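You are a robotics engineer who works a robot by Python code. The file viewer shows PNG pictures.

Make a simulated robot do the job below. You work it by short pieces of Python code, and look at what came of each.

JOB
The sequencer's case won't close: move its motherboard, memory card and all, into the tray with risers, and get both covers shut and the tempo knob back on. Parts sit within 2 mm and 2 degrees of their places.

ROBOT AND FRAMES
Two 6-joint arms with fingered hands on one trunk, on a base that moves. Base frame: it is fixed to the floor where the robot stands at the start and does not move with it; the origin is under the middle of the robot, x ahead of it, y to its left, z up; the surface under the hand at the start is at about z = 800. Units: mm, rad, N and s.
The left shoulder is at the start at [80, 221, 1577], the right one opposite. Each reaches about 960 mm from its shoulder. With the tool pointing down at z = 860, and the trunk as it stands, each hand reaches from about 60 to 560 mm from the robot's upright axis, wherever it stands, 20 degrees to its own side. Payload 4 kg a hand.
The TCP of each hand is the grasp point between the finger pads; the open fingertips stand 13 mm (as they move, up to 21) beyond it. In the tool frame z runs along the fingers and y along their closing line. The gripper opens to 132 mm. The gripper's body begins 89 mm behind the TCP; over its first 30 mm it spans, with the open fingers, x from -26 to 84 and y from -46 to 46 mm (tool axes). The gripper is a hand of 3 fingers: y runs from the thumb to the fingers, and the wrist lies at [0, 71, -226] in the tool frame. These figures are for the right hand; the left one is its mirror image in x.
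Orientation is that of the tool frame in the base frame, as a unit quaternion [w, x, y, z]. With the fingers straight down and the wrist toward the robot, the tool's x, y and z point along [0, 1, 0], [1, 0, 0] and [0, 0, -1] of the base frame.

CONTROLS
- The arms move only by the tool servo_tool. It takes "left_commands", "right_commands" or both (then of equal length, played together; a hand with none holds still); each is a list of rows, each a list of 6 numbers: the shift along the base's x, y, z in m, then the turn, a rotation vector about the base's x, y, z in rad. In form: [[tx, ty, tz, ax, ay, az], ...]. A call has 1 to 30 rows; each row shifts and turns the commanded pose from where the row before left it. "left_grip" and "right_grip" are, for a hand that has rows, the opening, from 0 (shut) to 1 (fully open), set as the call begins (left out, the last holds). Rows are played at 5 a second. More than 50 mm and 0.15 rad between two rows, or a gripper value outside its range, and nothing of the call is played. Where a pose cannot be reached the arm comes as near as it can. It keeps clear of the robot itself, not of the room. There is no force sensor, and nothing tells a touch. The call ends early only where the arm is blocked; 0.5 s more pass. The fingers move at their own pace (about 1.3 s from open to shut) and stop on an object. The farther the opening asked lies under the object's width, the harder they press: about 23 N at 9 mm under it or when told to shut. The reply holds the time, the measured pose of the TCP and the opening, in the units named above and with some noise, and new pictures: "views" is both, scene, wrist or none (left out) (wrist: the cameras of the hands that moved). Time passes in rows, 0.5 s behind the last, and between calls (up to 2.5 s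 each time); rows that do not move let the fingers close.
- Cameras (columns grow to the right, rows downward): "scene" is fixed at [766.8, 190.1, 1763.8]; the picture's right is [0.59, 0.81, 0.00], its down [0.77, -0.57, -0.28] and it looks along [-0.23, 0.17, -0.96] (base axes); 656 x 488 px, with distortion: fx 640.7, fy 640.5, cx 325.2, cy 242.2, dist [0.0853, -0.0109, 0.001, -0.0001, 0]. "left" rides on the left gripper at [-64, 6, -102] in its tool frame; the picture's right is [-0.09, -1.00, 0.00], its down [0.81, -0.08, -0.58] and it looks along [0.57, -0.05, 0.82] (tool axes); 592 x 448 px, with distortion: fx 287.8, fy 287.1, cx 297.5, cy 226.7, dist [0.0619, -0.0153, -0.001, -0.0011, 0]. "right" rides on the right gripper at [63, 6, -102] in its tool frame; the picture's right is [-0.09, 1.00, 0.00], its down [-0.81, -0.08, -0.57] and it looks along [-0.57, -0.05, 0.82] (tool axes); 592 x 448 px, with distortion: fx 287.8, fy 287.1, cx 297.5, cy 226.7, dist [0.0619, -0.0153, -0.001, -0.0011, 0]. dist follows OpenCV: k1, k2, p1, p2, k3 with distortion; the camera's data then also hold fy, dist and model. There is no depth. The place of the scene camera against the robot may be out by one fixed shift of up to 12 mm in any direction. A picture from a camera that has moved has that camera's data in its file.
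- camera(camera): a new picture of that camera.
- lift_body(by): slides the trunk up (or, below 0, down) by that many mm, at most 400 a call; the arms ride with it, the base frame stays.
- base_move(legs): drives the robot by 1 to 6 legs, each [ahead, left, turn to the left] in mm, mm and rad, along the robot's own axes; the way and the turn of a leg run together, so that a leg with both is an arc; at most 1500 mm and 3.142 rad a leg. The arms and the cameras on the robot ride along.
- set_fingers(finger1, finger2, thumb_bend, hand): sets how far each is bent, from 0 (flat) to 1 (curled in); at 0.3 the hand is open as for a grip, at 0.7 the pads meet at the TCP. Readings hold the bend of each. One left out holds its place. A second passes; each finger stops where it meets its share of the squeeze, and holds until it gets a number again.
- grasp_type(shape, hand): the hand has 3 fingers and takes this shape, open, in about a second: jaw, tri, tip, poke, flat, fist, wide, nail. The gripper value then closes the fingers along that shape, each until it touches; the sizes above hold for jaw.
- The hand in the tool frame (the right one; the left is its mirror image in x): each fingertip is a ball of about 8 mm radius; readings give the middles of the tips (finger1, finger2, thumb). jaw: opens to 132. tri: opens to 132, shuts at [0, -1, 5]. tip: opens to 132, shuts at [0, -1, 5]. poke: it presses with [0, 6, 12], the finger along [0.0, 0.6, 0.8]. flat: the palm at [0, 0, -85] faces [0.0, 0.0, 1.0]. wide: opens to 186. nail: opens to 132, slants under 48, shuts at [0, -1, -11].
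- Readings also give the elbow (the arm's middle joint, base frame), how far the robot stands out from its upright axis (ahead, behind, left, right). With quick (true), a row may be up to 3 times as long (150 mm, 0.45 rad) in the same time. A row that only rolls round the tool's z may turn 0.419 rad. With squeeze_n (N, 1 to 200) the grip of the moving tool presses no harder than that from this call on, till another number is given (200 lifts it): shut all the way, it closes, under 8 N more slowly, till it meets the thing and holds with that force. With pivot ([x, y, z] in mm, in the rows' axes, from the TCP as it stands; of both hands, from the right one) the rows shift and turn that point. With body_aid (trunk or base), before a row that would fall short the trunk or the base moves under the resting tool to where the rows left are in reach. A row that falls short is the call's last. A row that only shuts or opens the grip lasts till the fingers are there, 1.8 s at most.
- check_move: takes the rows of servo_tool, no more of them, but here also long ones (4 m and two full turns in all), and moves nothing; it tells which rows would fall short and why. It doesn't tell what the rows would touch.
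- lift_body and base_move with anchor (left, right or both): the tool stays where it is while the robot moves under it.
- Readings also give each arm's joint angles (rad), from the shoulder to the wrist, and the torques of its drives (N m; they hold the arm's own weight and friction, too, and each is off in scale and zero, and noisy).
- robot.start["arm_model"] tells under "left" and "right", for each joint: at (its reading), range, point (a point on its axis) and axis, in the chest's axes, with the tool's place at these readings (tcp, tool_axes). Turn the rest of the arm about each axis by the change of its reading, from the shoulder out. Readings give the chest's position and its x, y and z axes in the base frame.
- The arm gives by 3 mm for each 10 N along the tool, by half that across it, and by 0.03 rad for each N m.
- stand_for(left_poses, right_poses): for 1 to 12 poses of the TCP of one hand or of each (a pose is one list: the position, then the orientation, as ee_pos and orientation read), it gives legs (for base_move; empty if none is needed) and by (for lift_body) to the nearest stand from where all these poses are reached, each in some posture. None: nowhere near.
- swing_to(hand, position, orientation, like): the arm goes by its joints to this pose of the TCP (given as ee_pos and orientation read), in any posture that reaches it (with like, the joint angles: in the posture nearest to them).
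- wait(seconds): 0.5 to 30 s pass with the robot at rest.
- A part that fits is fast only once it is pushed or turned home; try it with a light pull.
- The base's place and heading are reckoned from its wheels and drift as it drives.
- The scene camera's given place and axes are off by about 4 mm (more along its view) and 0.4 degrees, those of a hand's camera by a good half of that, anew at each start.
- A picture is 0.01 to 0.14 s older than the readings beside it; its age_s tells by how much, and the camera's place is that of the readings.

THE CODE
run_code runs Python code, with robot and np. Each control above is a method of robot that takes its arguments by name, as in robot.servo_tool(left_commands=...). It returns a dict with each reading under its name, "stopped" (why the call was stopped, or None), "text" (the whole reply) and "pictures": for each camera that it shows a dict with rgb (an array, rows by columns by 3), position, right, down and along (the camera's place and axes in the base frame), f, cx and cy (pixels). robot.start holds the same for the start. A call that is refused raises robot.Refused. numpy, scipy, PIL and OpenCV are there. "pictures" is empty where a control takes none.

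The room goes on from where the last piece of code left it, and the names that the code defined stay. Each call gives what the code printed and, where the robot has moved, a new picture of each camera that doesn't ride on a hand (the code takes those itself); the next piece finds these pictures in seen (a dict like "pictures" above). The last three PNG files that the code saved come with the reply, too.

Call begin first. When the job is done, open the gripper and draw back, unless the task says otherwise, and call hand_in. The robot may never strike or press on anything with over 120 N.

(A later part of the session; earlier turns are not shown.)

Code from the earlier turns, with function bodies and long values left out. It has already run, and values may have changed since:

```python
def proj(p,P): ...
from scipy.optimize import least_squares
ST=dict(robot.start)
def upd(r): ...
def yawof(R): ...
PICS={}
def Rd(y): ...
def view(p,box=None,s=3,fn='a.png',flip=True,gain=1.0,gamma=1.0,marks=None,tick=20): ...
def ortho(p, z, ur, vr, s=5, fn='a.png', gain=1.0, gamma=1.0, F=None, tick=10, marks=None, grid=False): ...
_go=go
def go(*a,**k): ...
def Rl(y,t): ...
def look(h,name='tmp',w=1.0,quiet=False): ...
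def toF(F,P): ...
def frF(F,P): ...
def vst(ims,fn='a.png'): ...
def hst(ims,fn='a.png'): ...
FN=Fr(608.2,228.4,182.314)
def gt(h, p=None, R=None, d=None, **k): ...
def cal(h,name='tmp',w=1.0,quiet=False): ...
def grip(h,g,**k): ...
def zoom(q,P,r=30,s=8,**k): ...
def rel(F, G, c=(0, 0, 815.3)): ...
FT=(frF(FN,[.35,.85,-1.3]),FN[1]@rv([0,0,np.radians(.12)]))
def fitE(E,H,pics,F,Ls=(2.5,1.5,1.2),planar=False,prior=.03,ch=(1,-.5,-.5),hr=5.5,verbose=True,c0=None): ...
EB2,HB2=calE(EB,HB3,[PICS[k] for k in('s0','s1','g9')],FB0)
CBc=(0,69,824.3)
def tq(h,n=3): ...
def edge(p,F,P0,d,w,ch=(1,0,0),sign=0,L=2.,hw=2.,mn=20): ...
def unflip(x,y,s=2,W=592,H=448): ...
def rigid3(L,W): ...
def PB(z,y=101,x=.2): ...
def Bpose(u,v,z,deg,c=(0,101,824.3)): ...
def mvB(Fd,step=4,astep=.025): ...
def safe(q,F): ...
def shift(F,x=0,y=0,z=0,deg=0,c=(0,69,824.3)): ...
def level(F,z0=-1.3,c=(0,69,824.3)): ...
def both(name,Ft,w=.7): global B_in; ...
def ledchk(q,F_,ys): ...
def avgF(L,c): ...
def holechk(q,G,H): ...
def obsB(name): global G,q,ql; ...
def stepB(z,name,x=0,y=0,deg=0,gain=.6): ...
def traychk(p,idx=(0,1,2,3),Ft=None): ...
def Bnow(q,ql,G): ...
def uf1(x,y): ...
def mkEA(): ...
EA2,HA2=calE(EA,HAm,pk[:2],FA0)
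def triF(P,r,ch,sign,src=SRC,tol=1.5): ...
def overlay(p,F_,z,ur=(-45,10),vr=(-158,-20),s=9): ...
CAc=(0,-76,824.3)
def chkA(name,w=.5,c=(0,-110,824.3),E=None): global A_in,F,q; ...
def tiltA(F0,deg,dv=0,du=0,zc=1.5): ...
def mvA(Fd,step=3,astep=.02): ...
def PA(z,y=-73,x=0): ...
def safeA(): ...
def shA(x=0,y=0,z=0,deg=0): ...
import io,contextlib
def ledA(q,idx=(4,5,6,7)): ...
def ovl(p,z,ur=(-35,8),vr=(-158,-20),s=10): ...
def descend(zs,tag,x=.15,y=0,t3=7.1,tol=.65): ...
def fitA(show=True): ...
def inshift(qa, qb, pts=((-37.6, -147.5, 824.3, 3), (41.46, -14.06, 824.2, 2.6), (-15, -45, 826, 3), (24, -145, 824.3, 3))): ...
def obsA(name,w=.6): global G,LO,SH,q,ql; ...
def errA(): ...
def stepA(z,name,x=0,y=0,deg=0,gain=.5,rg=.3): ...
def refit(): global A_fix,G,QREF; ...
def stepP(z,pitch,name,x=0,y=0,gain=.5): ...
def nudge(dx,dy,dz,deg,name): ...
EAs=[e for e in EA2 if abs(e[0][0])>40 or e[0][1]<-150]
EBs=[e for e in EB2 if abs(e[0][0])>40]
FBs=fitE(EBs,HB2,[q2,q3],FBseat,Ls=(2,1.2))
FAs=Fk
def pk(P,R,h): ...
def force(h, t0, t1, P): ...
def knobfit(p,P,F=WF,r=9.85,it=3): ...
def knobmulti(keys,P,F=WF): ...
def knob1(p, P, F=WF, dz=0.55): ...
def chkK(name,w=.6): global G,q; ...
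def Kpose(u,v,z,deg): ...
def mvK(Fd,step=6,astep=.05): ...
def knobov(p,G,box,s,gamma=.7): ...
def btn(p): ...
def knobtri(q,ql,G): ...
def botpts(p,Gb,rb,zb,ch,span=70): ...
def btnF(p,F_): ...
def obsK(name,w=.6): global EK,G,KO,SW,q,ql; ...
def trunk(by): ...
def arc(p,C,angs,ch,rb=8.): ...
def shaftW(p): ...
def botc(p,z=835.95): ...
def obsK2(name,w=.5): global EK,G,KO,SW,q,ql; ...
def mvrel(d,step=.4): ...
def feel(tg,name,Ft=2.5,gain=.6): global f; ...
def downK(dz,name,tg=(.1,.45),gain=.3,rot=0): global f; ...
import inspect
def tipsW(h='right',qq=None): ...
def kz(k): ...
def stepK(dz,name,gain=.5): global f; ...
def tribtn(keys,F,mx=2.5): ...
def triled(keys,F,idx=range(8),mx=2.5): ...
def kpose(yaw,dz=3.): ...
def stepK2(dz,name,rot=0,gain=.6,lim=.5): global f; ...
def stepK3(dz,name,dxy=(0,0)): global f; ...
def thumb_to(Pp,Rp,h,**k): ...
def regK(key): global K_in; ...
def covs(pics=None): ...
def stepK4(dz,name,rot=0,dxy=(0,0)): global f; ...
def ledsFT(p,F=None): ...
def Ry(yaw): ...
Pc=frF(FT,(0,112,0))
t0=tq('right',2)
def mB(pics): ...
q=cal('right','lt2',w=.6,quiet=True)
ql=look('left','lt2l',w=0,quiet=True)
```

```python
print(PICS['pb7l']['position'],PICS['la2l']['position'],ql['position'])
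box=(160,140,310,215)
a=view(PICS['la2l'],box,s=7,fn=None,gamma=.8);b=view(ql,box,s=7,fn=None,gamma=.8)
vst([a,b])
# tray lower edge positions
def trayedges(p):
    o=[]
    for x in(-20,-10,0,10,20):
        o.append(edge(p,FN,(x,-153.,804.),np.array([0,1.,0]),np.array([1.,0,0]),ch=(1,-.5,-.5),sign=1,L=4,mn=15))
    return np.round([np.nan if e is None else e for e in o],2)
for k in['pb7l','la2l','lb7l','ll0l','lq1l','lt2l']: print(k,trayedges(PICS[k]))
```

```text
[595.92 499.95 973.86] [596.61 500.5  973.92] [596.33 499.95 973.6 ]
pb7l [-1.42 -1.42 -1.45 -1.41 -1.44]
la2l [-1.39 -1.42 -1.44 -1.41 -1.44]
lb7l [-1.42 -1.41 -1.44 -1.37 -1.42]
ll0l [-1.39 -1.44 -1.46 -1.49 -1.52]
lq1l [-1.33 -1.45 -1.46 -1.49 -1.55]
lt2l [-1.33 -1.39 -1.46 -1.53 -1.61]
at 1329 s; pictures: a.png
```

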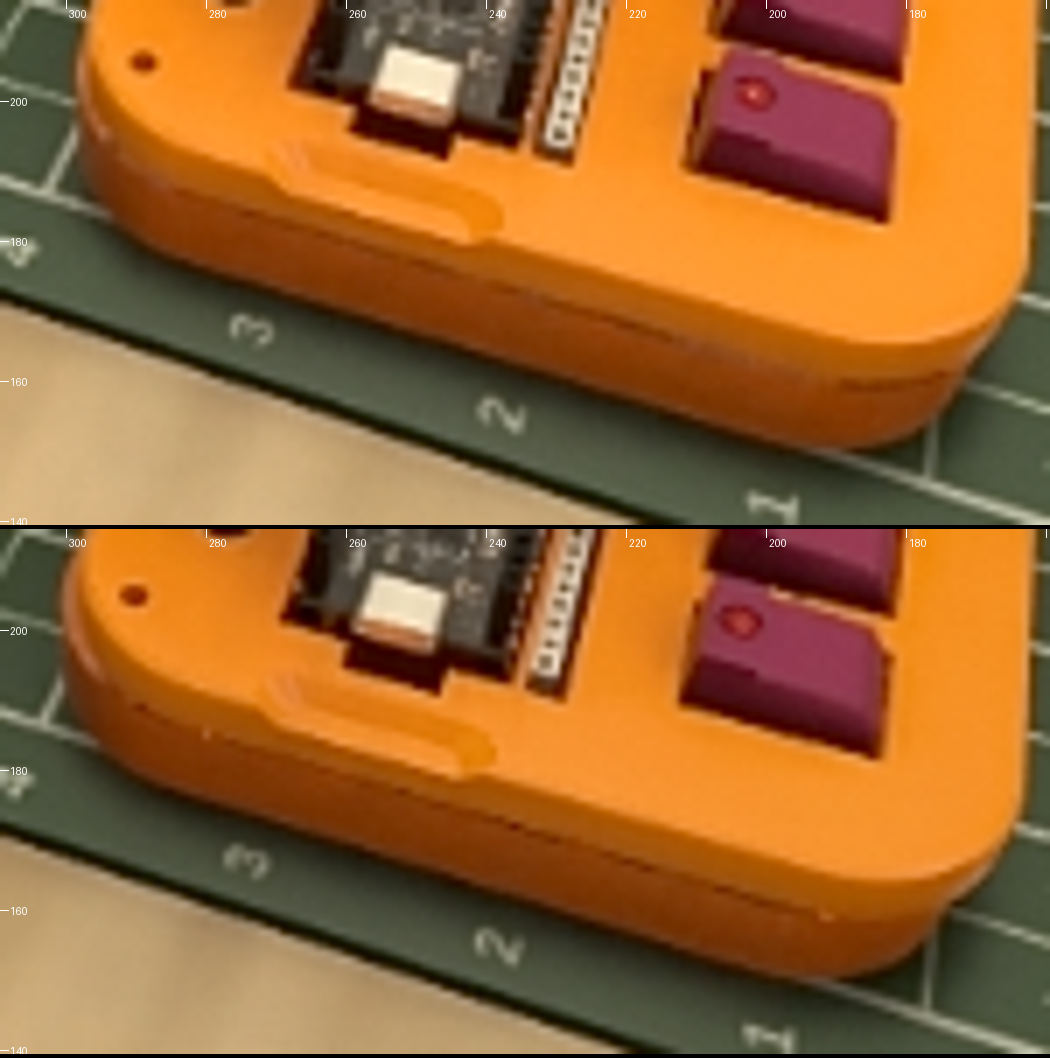

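```python
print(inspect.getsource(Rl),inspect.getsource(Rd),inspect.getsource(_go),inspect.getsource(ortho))
im=ortho(PICS['lt2'],FT,(-110,60,-170,-20),z=812,s=6) if False else None
uv=np.array([[333,33],[338,20],[334,2]]) 
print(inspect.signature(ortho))
gt('right',(640,150,860),Ry(-20),quiet=True)
q=cal('right','lu0',w=.6,quiet=True)
# cable exit seen by the left camera
def hit(p,uv,z):
    # pixel -> world point on plane z
    from scipy.optimize import fsolve
    s=fsolve(lambda x:proj(p,np.array([x[0],x[1],z]))[0]-uv,[650,300]);return np.r_[s,z]
print('cable',toF(FT,hit(ql,np.array([293,227]),812)),toF(FT,hit(PICS['lt2'],np.array([322,31]),812)))
zoom(ql,frF(FT,(-50,-100,812)),r=45,s=8,gamma=.7).save('a.png')
```

```text
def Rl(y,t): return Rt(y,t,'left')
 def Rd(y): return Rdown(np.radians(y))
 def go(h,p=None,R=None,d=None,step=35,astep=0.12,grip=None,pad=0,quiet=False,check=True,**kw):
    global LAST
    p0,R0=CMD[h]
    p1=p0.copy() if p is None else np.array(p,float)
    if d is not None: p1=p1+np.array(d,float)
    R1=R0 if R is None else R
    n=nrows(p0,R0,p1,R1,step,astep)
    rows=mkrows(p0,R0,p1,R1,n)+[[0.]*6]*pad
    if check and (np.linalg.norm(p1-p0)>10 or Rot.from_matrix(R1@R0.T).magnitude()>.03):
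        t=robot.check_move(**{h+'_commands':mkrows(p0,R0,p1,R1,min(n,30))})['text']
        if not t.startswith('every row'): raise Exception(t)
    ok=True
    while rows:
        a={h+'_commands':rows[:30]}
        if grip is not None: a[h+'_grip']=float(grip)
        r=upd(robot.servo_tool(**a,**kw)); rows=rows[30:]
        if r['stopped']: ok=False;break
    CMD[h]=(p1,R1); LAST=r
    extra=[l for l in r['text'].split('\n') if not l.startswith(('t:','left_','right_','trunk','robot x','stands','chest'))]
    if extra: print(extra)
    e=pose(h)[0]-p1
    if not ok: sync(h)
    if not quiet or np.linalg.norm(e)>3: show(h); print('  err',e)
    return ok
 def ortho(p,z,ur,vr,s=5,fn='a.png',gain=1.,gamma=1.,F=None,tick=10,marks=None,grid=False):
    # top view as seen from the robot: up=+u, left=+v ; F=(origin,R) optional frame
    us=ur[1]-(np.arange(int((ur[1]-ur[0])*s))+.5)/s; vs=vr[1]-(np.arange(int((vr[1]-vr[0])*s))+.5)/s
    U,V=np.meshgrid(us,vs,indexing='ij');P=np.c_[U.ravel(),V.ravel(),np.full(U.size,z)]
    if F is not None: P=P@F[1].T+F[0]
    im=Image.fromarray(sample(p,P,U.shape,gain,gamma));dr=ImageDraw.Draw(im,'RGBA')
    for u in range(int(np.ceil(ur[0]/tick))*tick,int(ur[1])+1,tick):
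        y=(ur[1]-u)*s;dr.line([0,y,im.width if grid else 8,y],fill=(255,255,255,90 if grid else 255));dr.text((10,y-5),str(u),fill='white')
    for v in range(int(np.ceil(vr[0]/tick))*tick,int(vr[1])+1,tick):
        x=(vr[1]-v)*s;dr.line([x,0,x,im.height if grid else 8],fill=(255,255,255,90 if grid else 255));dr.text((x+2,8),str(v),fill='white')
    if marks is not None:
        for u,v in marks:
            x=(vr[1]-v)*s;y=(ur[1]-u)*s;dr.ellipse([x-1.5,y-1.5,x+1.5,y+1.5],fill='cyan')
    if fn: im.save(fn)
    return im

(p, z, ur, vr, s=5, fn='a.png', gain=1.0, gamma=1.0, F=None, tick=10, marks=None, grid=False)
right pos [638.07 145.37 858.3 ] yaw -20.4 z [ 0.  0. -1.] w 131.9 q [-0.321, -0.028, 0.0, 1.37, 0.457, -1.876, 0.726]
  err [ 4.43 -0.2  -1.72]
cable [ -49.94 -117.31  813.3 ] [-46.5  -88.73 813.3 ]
at 1331 s; pictures: scene, a.png
```

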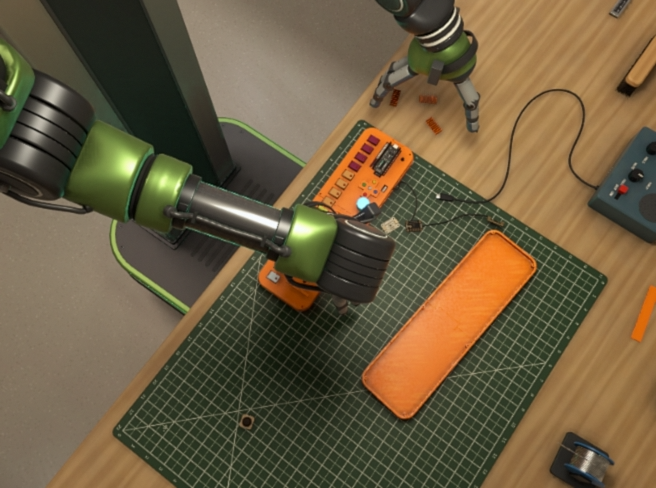

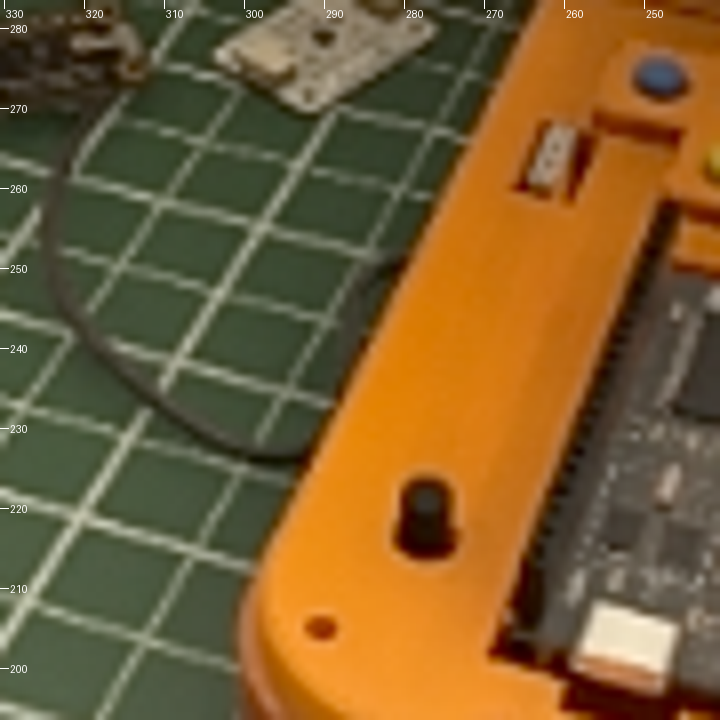

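```python
def tipsH(h,qq): return qq['tcpv']+np.array(ST[h+'_fingertips'])@qq['Rv'].T
ql=cal('left','lu1',w=.5,quiet=True);print(ql['n'],ql['tcpv'],yawof(ql['Rv']),tipsH('left',ql),ST['left_grip_width'],ST['left_joint angles'])
RL=Rl(182.3,0);print(RL,yawof(RL))
PA=frF(FT,(-.5,-123,0));PA[2]=817.2+4.5;print(PA)
gt('left',PA+[0,8,45],RL,quiet=True,step=15);ql=cal('left','lu2',w=.6,quiet=True);print(ql['n'],ql['tcpv']-PA,yawof(ql['Rv']),toF(FT,tipsH('left',ql)),ST['left_joint angles'])
view(ql,s=2,gamma=.7,fn='a.png')
```

```text
50 [624.37 422.93 883.88] -163.0931298660167 [[550.81 412.36 876.57]
 [558.07 389.44 880.14]
 [696.5  444.64 880.15]] 130.3 [-0.038, -0.473, 0.0, 1.81, -0.115, -0.621, -2.709]
[[ 0.04 -1.    0.  ]
 [-1.   -0.04  0.  ]
 [ 0.    0.   -1.  ]] -177.70000000000002
[603.16 350.45 821.7 ]
77 [ 1.75  7.76 46.66] -177.76771914626616 [[  70.86 -143.23  864.52]
 [  70.65 -118.93  863.96]
 [ -77.89 -130.91  865.79]] [-0.483, -0.443, 0.0, 1.752, -0.475, -0.726, -2.388]
at 1334 s; pictures: scene, a.png
```

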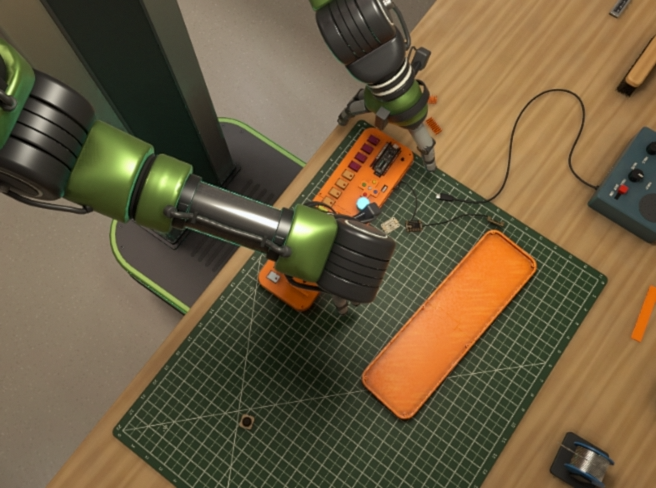

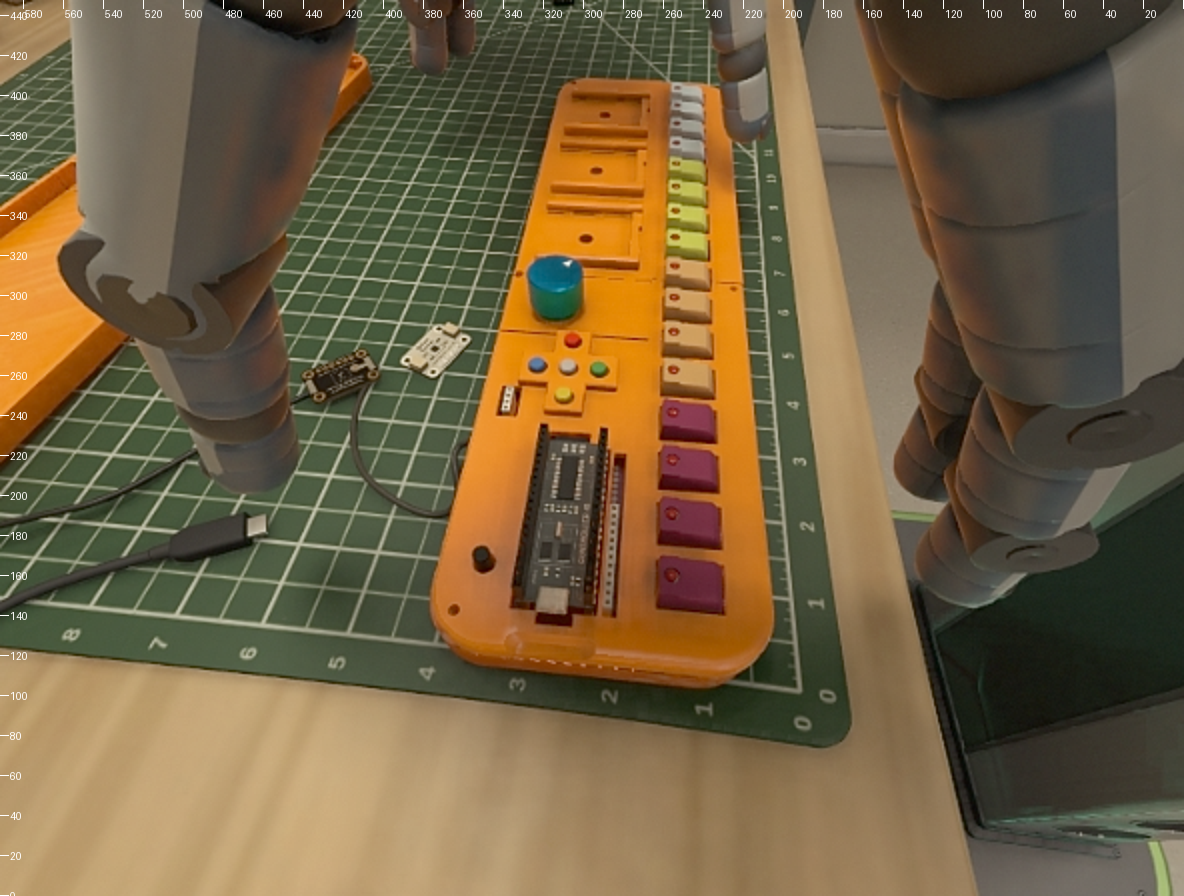

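```python
grip('left',.86,squeeze_n=6)
PA=frF(FT,(-1.2,-123,0));PA[2]=817.2+4.5
gt('left',PA+[0,0,12],RL,quiet=True,step=8);ql=cal('left','lu3',w=.5,quiet=True);print(ql['n'],ql['tcpv']-PA,yawof(ql['Rv']))
for i in range(7):
    e=PA-ql['tcpv']
    if np.abs(e*[1,.4,.8]).max()<.5: break
    with contextlib.redirect_stdout(io.StringIO()): go('left',d=e*(.85 if i<1 else .55),step=2,quiet=True,check=False)
    ql=cal('left','lu4',w=.5,quiet=True);print(ql['n'],ql['tcpv']-PA,yawof(ql['Rv']))
print(toF(FT,tipsH('left',ql))-[0,0,1.3])
def mA(pics):
    Fa=fitE(EAs,[HA2[7]],pics,FAs,Ls=(2.5,1.5,1.2),planar=True,verbose=False);a=rel(Fa,FT,CAc);print('A',np.round(a[0][:2],2),round(a[1][2],2),'at y=-123: %.2f'%toF(FT,frF(Fa,(0,-123,824)))[0]);return Fa
mA([ql]);print(ledsFT(ql),btn(ql))
view(ql,s=2,gamma=.7,fn='a.png')
```

```text
left w 112.3 [[-12.3, 61.5, 6.2], [12.2, 62.9, 6.7], [-0.1, -62.9, 5.1]] [0.37, 0.37, 0.36] t 1335.1
48 [-0.5  -0.58 12.43] -177.72913141339302
35 [-1.48  1.    0.18] -177.7281285835042
35 [ 0.01  0.4  -0.26] -177.71861587848022
[[  63.24 -135.17  816.2 ]
 [  63.6  -111.47  816.21]
 [ -67.03 -123.82  817.38]]
A [-0.37 -0.43] -0.01 at y=-123: -0.38
[(-136, -0.91, 2.29), (-118, -0.85, 1.64), (-100, -0.68, 0.7), (-82, -0.63, 0.82), (-64, -0.68, 0.87), (-46, -0.64, 0.82), (-28, -0.66, 0.91), (-10, -0.67, 0.88), (8, -0.61, 0.8), (26, -0.56, 0.82), (45, -0.7, 0.73), (63, -0.58, 0.79), (81, -0.47, 0.74), (99, -0.74, 0.71)] [[0.14, -0.33], [0.4, -0.39], [0.16, 0.02]]
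at 1340 s; pictures: scene, a.png
```

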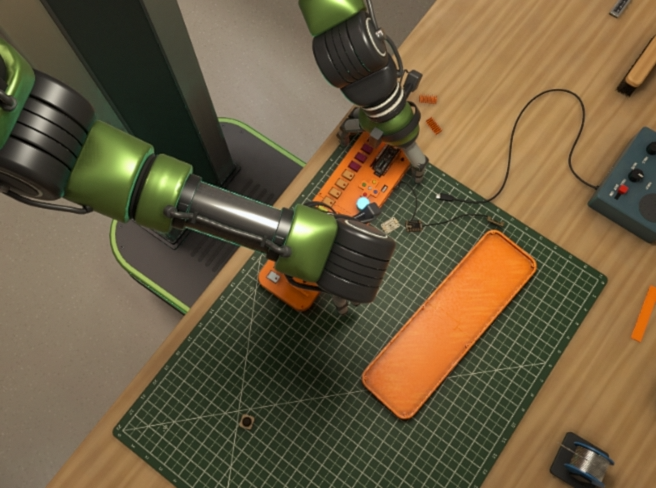

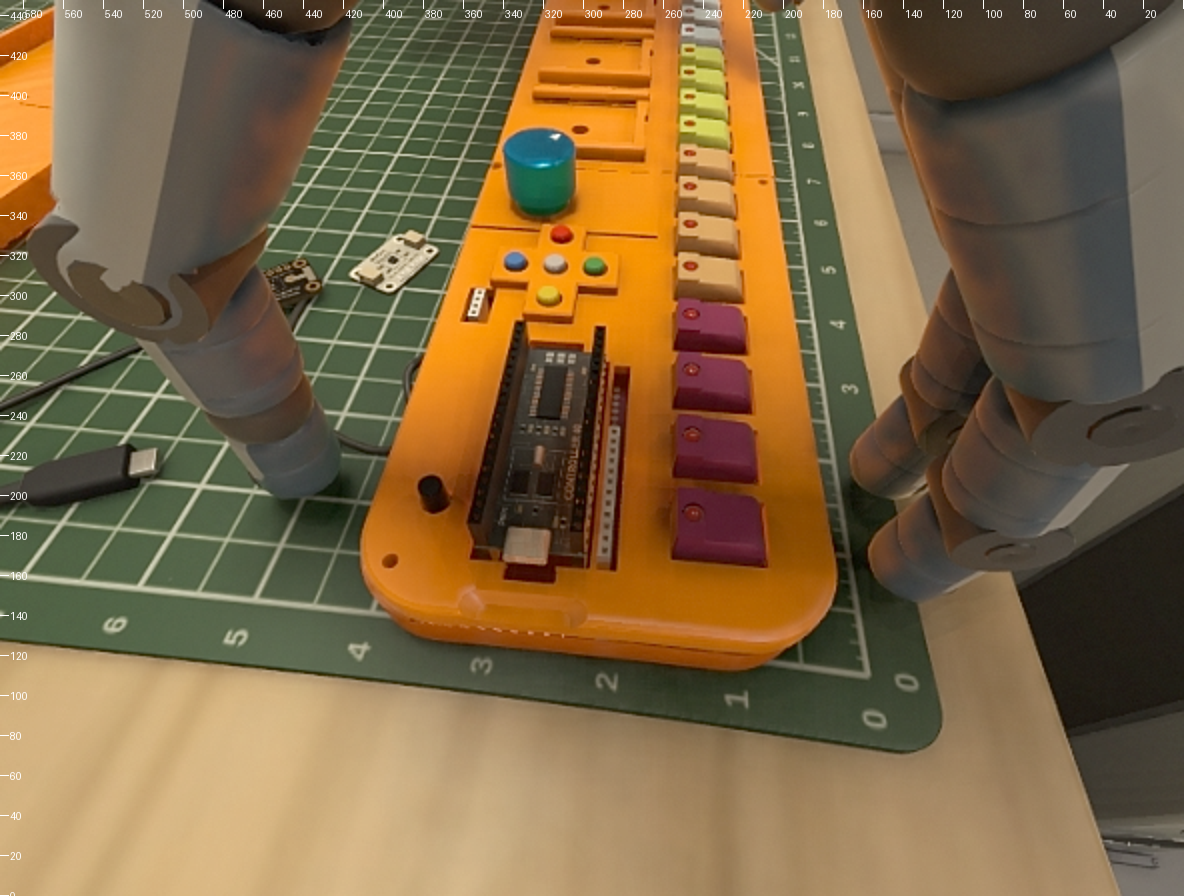

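```python
grip('left',.77,squeeze_n=6)
grip('left',.55,squeeze_n=6);upd(robot.wait(seconds=1.))
ql=cal('left','lu5',w=.5,quiet=True);print(ST['left_grip_width'],toF(FT,tipsH('left',ql))-[0,0,1.3]);mA([ql]);print(ledsFT(ql),btn(ql))
grip('left',.8,squeeze_n=6)
ql=cal('left','lu6',w=.5,quiet=True);mA([ql]);print(ledsFT(ql),btn(ql))
hst([view(PICS['lu4'],(160,100,430,220),s=4,fn=None,gamma=.8)],None)
vst([view(PICS[k],(160,100,430,220),s=4,fn=None,gamma=.8) for k in('lu4','lu6')])
```

```text
left w 101.1 [[-11.4, 57.8, 4.5], [11.4, 58.5, 5.3], [-0.4, -59.1, 4.9]] [0.39, 0.4, 0.39] t 1341.0
left w 86.4 [[-12.4, 51.3, 4.6], [11.6, 52.1, 4.5], [-1.0, -51.7, 4.6]] [0.44, 0.44, 0.44] t 1342.2
86.2 [[  50.26 -135.8   816.83]
 [  51.13 -111.8   816.95]
 [ -52.71 -124.1   816.93]]
A [-1.63 -1.42] -0.53 at y=-123: -2.06
[(-118, -1.61, 1.17), (-100, -1.25, 0.57), (-82, -1.47, 0.81), (-64, -1.42, 0.82), (-46, -1.28, 0.82), (-28, -1.22, 0.86), (-10, -1.03, 0.79), (8, -1.03, 0.74), (26, -0.86, 0.7), (45, -0.63, 0.68), (63, -0.57, 0.86), (81, -0.38, 0.67), (99, -0.47, 0.51)] [[-0.71, -0.03], [-0.48, 0.08], [-0.69, 0.43]]
left w 105.4 [[-12.3, 60.3, 5.0], [12.7, 60.6, 4.8], [0.2, -62.6, 3.4]] [0.38, 0.38, 0.38] t 1344.9
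A [-1.61  0.55] -0.64 at y=-123: -2.14
[(-118, -1.91, 1.1), (-100, -1.57, 0.7), (-82, -1.65, 0.78), (-64, -1.45, 0.82), (-46, -1.36, 0.72), (-28, -1.25, 0.81), (-10, -1.11, 0.71), (8, -1.01, 0.66), (26, -0.87, 0.74), (45, -0.83, 0.68), (63, -0.62, 0.62), (81, -0.45, 0.64), (99, -0.57, 0.64)] [[-0.72, -0.14], [-0.48, -0.07], [-0.69, 0.27]]
at 1345 s; pictures: scene, a.png
```

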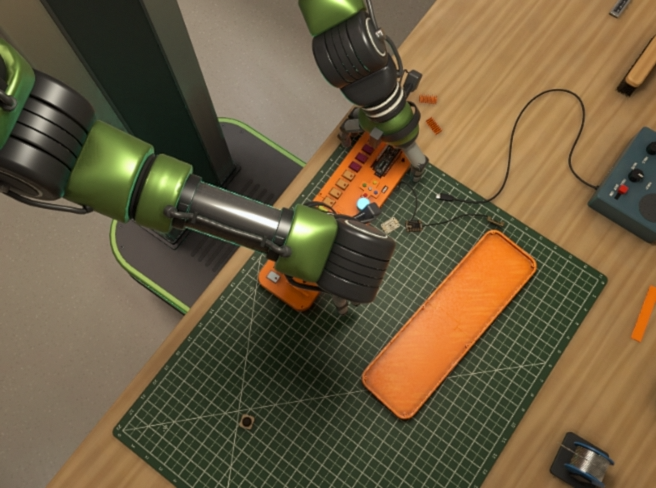

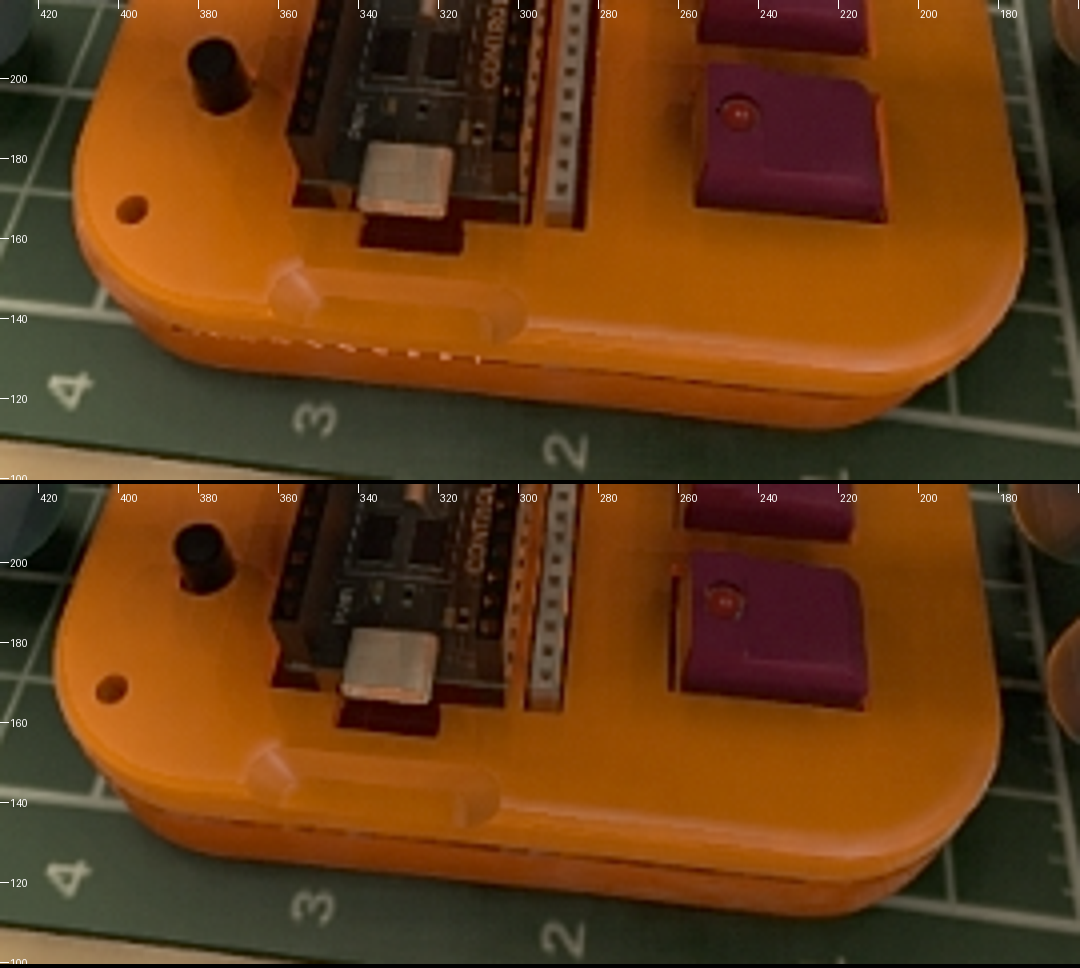

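```python
gt('left',PA+[0,0,45],RL,quiet=True,step=8)
grip('left',1.,squeeze_n=200)
gt('left',(625,423,884),Rl(197,10),quiet=True)
ql=cal('left','lv0l',w=.6,quiet=True);print(ql['n'],trayedges(ql));mA([ql])
gt('right',(715,150,862),Ry(-30),quiet=True)
gt('right',(735,130,855),Ry(-88),quiet=True);q=cal('right','lv1',w=.7,quiet=True);print(q['n'],ST['right_joint angles'])
gt('right',(735,230,855),Ry(-88),quiet=True);q=cal('right','lv2',w=.7,quiet=True);print(q['n'],ST['right_joint angles'])
view(PICS['lv1'],s=2,gamma=.7,fn='a.png');view(PICS['lv2'],s=2,gamma=.7,fn='b.png')
```

```text
left w 131.6 [[-13.0, 73.1, 4.8], [12.5, 74.2, 4.0], [0.7, -75.2, 3.1]] [0.3, 0.3, 0.3] t 1347.9
left pos [623.76 422.24 885.4 ] yaw -162.9 z [ 0.04 -0.17 -0.98] w 131.7 q [-0.033, -0.478, 0.0, 1.815, -0.103, -0.632, -2.719]
  err [-3.33  1.03  0.54]
48 [-1.39 -1.41 -1.5  -1.54 -1.67]
A [-1.7   0.14] -0.53 at y=-123: -2.13
right pos [714.88 148.49 863.4 ] yaw -29.9 z [-0.    0.01 -1.  ] w 131.9 q [-0.244, 0.154, 0.0, 1.169, 0.499, -1.817, 0.796]
  err [ 4.43 -0.13 -0.57]
right pos [735.4  129.63 853.3 ] yaw -88.1 z [ 0.01  0.   -1.  ] w 131.9 q [-0.131, 0.019, 0.0, 1.306, 0.726, -1.295, 1.503]
  err [ 4.95  1.01 -3.67]
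181 [-0.131, 0.021, 0.0, 1.302, 0.728, -1.297, 1.501]
right pos [732.91 228.71 855.6 ] yaw -88.1 z [ 0. -0. -1.] w 131.9 q [-0.386, 0.098, 0.0, 1.213, 0.719, -1.126, 1.691]
  err [ 3.86 -0.12 -2.67]
139 [-0.384, 0.098, 0.0, 1.213, 0.721, -1.126, 1.689]
at 1356 s; pictures: scene, a.png, b.png
```

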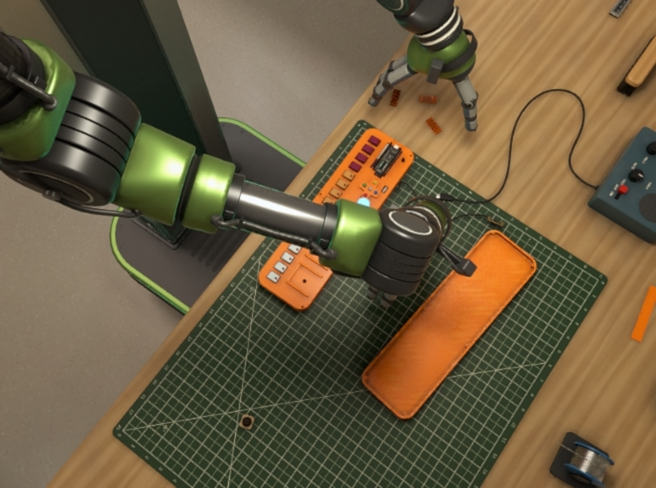

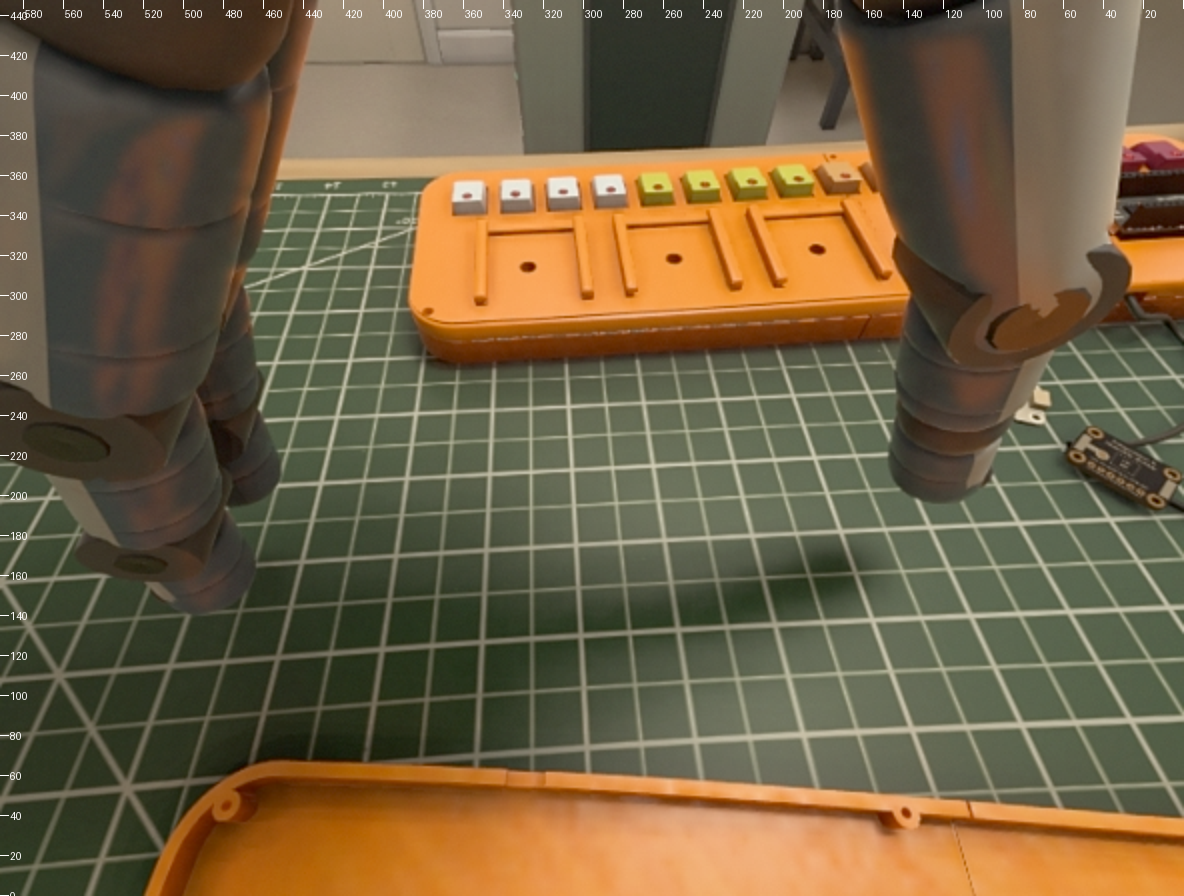

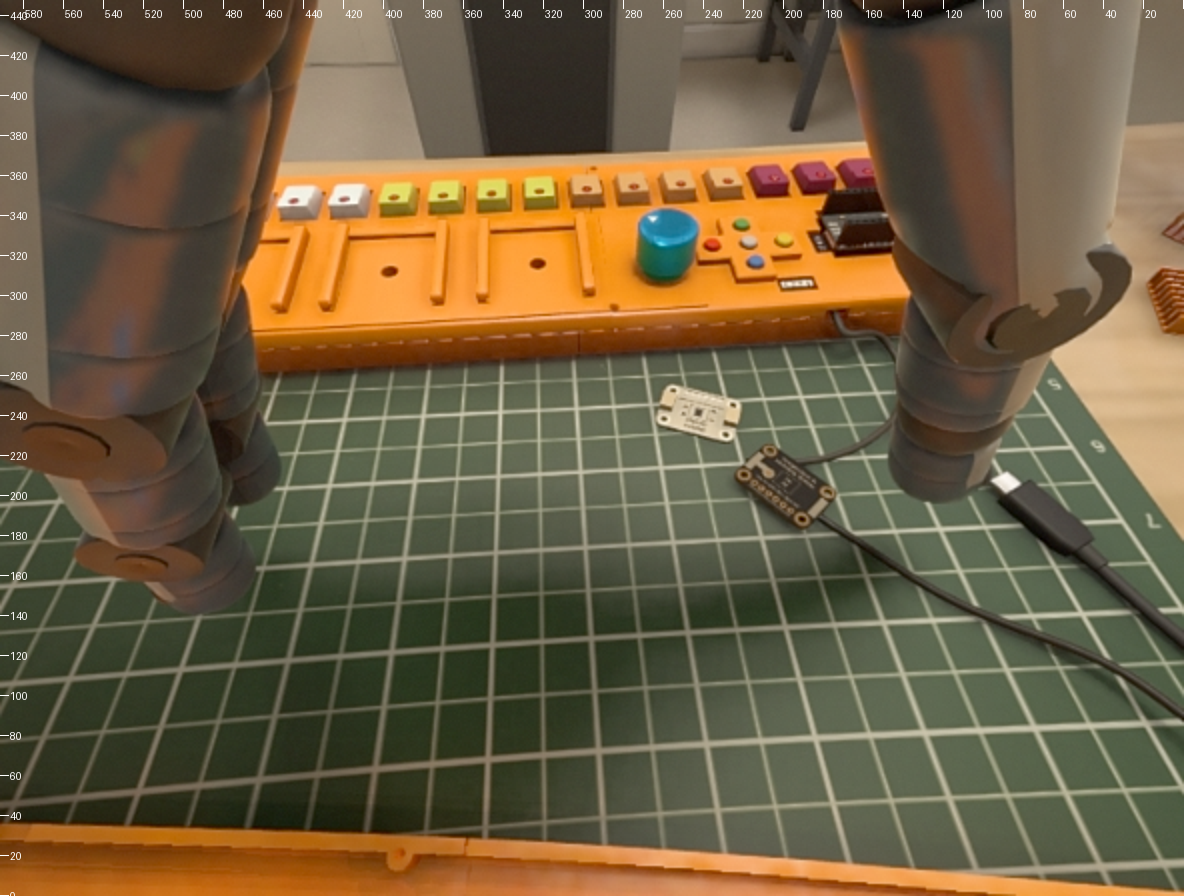

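```python
gt('right',(735,310,855),Ry(-88),quiet=True);q=cal('right','lv3',w=.7,quiet=True);print(q['n'])
FT0=(FT[0]+[0,0,1.3],FT[1])
def side(p,sx=-1,ys=(-130,-70,-40,0,40,80,120,132),z=802.3,F=None):
    F=FT0 if F is None else F
    o=[]
    for y in ys:
        try: e=edge(p,F,(sx*45.,y,z),np.array([sx*1.,0,0]),np.array([0,1.,0]),ch=(1,-1,0),sign=-1,L=4,mn=25,hw=3)
        except Exception: e=None
        o.append(np.nan if e is None else sx*e)
    return np.round(o,2)
for k,p in PICS.items():
    c=toF(FT0,p['position'])
    if c[0]<-110 and p['n']>=30:
        s=side(p)
        if np.isfinite(s).sum()>=4: print(k,np.round(c),s)
```

```text
right pos [735.48 309.16 855.8 ] yaw -88.1 z [ 0.  0. -1.] w 131.9 q [-0.553, 0.216, 0.0, 1.066, 0.709, -0.998, 1.81]
  err [ 5.73 -0.62 -3.63]
98
r1 [-181.  267. 1052.] [1.08 1.61 1.38 1.72 1.71  nan 2.05  nan]
c8 [-216.   27. 1022.] [ nan 2.2  2.28 2.5  2.69  nan  nan  nan]
a8 [-204.  166. 1029.] [ nan  nan  nan  nan 2.31 2.43 2.61 2.71]
n1 [-178.   98. 1037.] [ nan 1.84 1.5  1.67 2.19  nan  nan  nan]
m26 [-178.  145.  985.] [1.82 1.3   nan  nan 2.47 2.58  nan  nan]
lv1 [-185.  109.  955.] [ nan  nan  nan 2.25 2.48 2.96 3.15 3.07]
lv2 [-187.    9.  955.] [ nan 1.65 1.85 2.28 2.74 2.71  nan  nan]
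lv3 [-192.  -72.  957.] [1.27 1.74 1.88 2.38  nan  nan  nan  nan]
at 1358 s; pictures: scene
```

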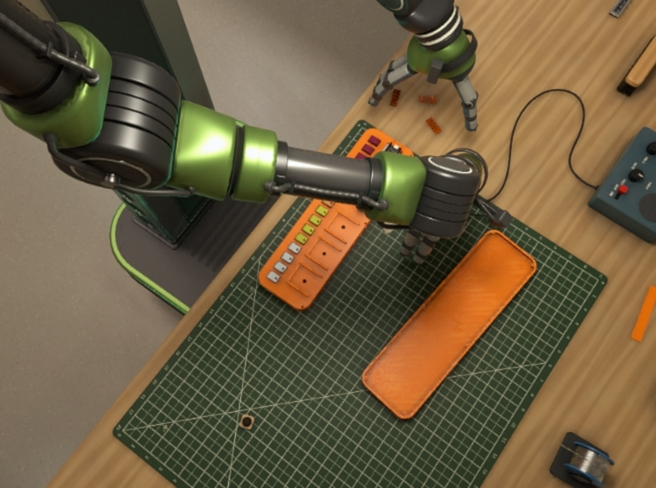

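```python
gt('right',(720,160,860),Ry(-60),quiet=True)
gt('right',(720,160,858),Ry(10),quiet=True)
gt('right',(720,160,858),Ry(90),quiet=True)
gt('right',(700,120,875),Ry(170),quiet=True)
gt('right',(615,5,860),Ry(182),quiet=True);q=cal('right','lw0',w=.7,quiet=True);print(q['n'],ST['right_joint angles'])
view(q,s=2,gamma=.7,fn='a.png')
```

```text
right pos [718.66 162.92 858.6 ] yaw -60.0 z [-0.01  0.01 -1.  ] w 131.9 q [-0.23, 0.091, 0.0, 1.234, 0.675, -1.548, 1.215]
  err [ 4.29  2.81 -4.62]
right pos [721.08 161.94 857.5 ] yaw 9.9 z [-0.    0.01 -1.  ] w 131.9 q [-0.367, 0.269, 0.0, 0.997, 0.159, -1.95, 0.23]
  err [ 6.71  1.82 -3.72]
right pos [719.18 161.6  858.1 ] yaw 90.1 z [-0.01  0.   -1.  ] w 131.9 q [-0.562, 0.159, 0.0, 1.15, -0.565, -1.721, -0.948]
  err [ 4.82  1.49 -3.12]
right pos [699.27 120.73 876.8 ] yaw 169.8 z [-0. -0. -1.] w 131.9 q [-0.457, -0.208, 0.0, 1.602, -0.538, -0.888, -2.239]
  err [ 4.9   0.61 -1.42]
Traceback (most recent call last):
  File "code264", line 5, in <module>
    gt('right',(615,5,860),Ry(182),quiet=True);q=cal('right','lw0',w=.7,quiet=True);print(q['n'],ST['right_joint angles'])
    ~~^^^^^^^^^^^^^^^^^^^^^^^^^^^^^^^^^^^^^^^^
  File "code27", line 6, in gt
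    return go(h,None if p is None else np.array(p,float)+o,None if R is None else Ro@R,d=d,**k)
  File "code14", line 6, in go
    with contextlib.redirect_stdout(b): ok=_go(*a,**k)
                                           ~~~^^^^^^^^
  File "code9", line 12, in go
    if not t.startswith('every row'): raise Exception(t)
                                      ^^^^^^^^^^^^^^^^^^
Exception: right hand would fall short: row 5 (row 5: joint 6 at its end (1 is at the shoulder); short by 8.0 mm and 0.017 rad; no clear posture reaches the last pose from here; it does with the base 0.0 mm ahead and 100.0 to the left; it does with the tool turned by [0.087, -0.244, 0.0] rad about the base axes; with body_aid the robot looks for a place from which the rows are in reach)
right fingertips at the last pose, as now bent (base frame): [[518.0, 156.0, 855.0], [510.0, 178.0, 855.0], [655.0, 217.0, 856.0]]
at 1369 s; pictures: scene
```

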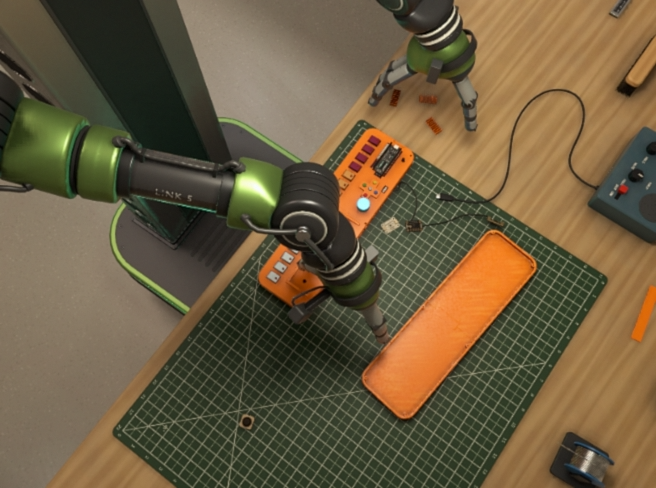

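```python
def tryview(name,cands,h='right'):
    for p,y in cands:
        try:
            with contextlib.redirect_stdout(io.StringIO()): gt(h,p,Ry(y),quiet=True)
        except Exception as e:
            print('no',p,y,str(e)[:70]);continue
        qq=cal(h,name,w=.7,quiet=True);print(name,p,y,qq['n'],ST[h+'_joint angles']);return qq
q=tryview('lw0',[((680,15,858),165),((690,30,858),160),((700,50,858),155)])
view(q,s=2,gamma=.7,fn='a.png')
q=tryview('lw1',[((560,150,872),100),((580,150,872),100),((600,150,872),100)])
view(q,s=2,gamma=.7,fn='b.png')
```

```text
lw0 (680, 15, 858) 165 249 [-0.127, -0.314, 0.0, 1.639, -0.41, -0.717, -2.494]
lw1 (560, 150, 872) 100 116 [-0.869, -0.232, 0.0, 1.606, -0.524, -1.847, -0.862]
at 1374 s; pictures: scene, a.png, b.png
```

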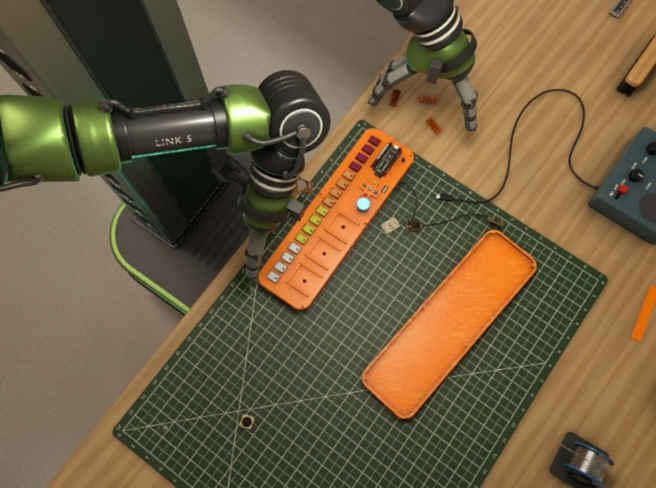

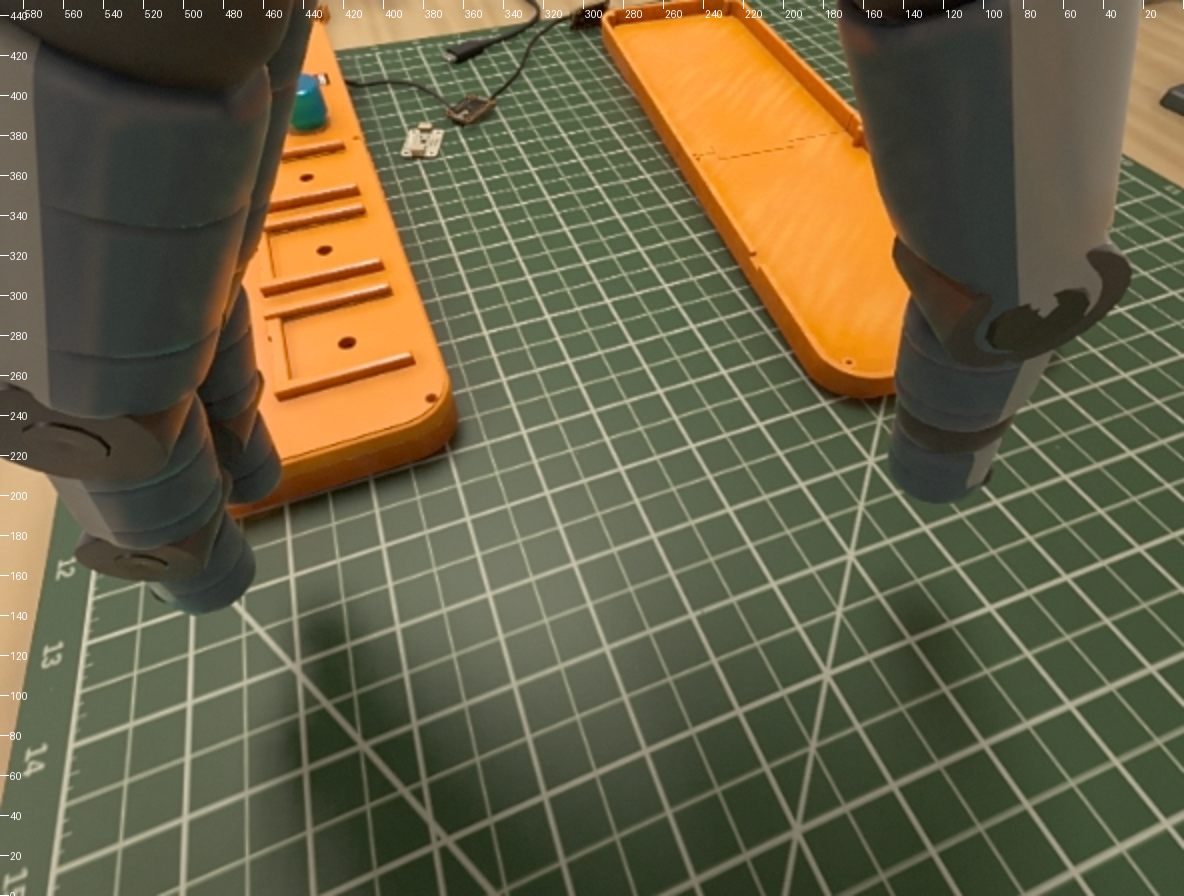

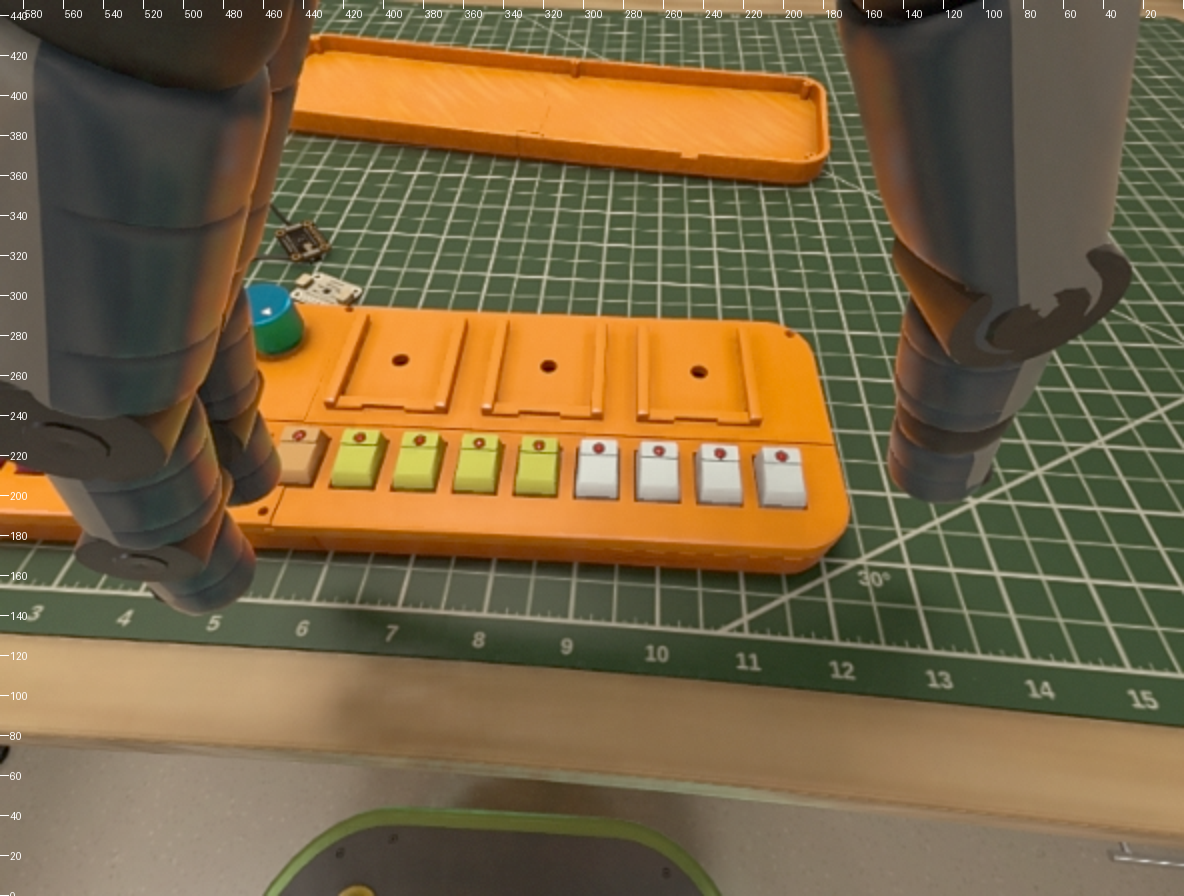

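```python
q=tryview('lw2',[((545,235,868),100),((560,235,872),100),((580,235,872),100)])
view(q,s=2,gamma=.7,fn='a.png')
q=tryview('lw3',[((560,285,868),110),((580,280,872),110)])
view(q,s=2,gamma=.7,fn='b.png')
ys=(-130,-110,-70,-40,-20,10,40,80,120,132)
D=[]
for k,sx in [('lv1',-1),('lv2',-1),('lv3',-1),('lw0',-1),('lw1',1),('lw2',1),('lw3',1)]:
    p=PICS[k];s=side(p,sx,ys);c=toF(FT0,p['position']);th=np.arctan2(abs(c[0])-45,c[2]-802.2);print(k,'th %.0f'%np.degrees(th),s)
    D+=[(sx,y,e,th) for y,e in zip(ys,s) if np.isfinite(e)]
D=np.array(D)
def ft(x): return x[0]+x[1]*D[:,1]-D[:,0]*x[2]*(1-(1-np.sin(D[:,3]))/np.cos(D[:,3]))-D[:,2]
s=least_squares(ft,[0,0,2],loss='cauchy',f_scale=.2);print('tray x0 %.2f yaw %.2f r %.2f'%(s.x[0],-np.degrees(s.x[1]),s.x[2]),np.median(abs(s.fun)))
```

```text
lw2 (545, 235, 868) 100 55 [-1.058, -0.051, 0.0, 1.428, -0.433, -1.929, -0.689]
lw3 (560, 285, 868) 110 52 [-1.11, 0.059, 0.0, 1.302, -0.494, -1.861, -0.805]
lv1 th 43 [ nan  nan  nan  nan  nan 2.29 2.48 2.96 3.15 3.07]
lv2 th 43 [ nan  nan 1.65 1.85 2.09 2.29 2.74 2.71  nan  nan]
lv3 th 44 [1.27 1.64 1.74 1.88 2.01 2.36  nan  nan  nan  nan]
lw0 th -2 [-2.64 -2.61 -2.34 -1.92 -1.87 -1.48 -1.18 -0.88 -0.71  0.31]
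lw1 th 23 [  nan   nan   nan   nan -2.23 -1.98 -1.8  -1.39 -0.94 -0.86]
lw2 th 25 [  nan -3.44 -3.06 -2.74 -2.71 -2.28 -2.07 -1.57 -1.16 -1.04]
lw3 th 21 [-3.22 -3.02 -2.65 -2.47 -2.26 -1.98 -1.82 -1.39   nan   nan]
tray x0 -0.56 yaw -0.51 r 4.91 0.10655893850392684
at 1378 s; pictures: scene, a.png, b.png
```

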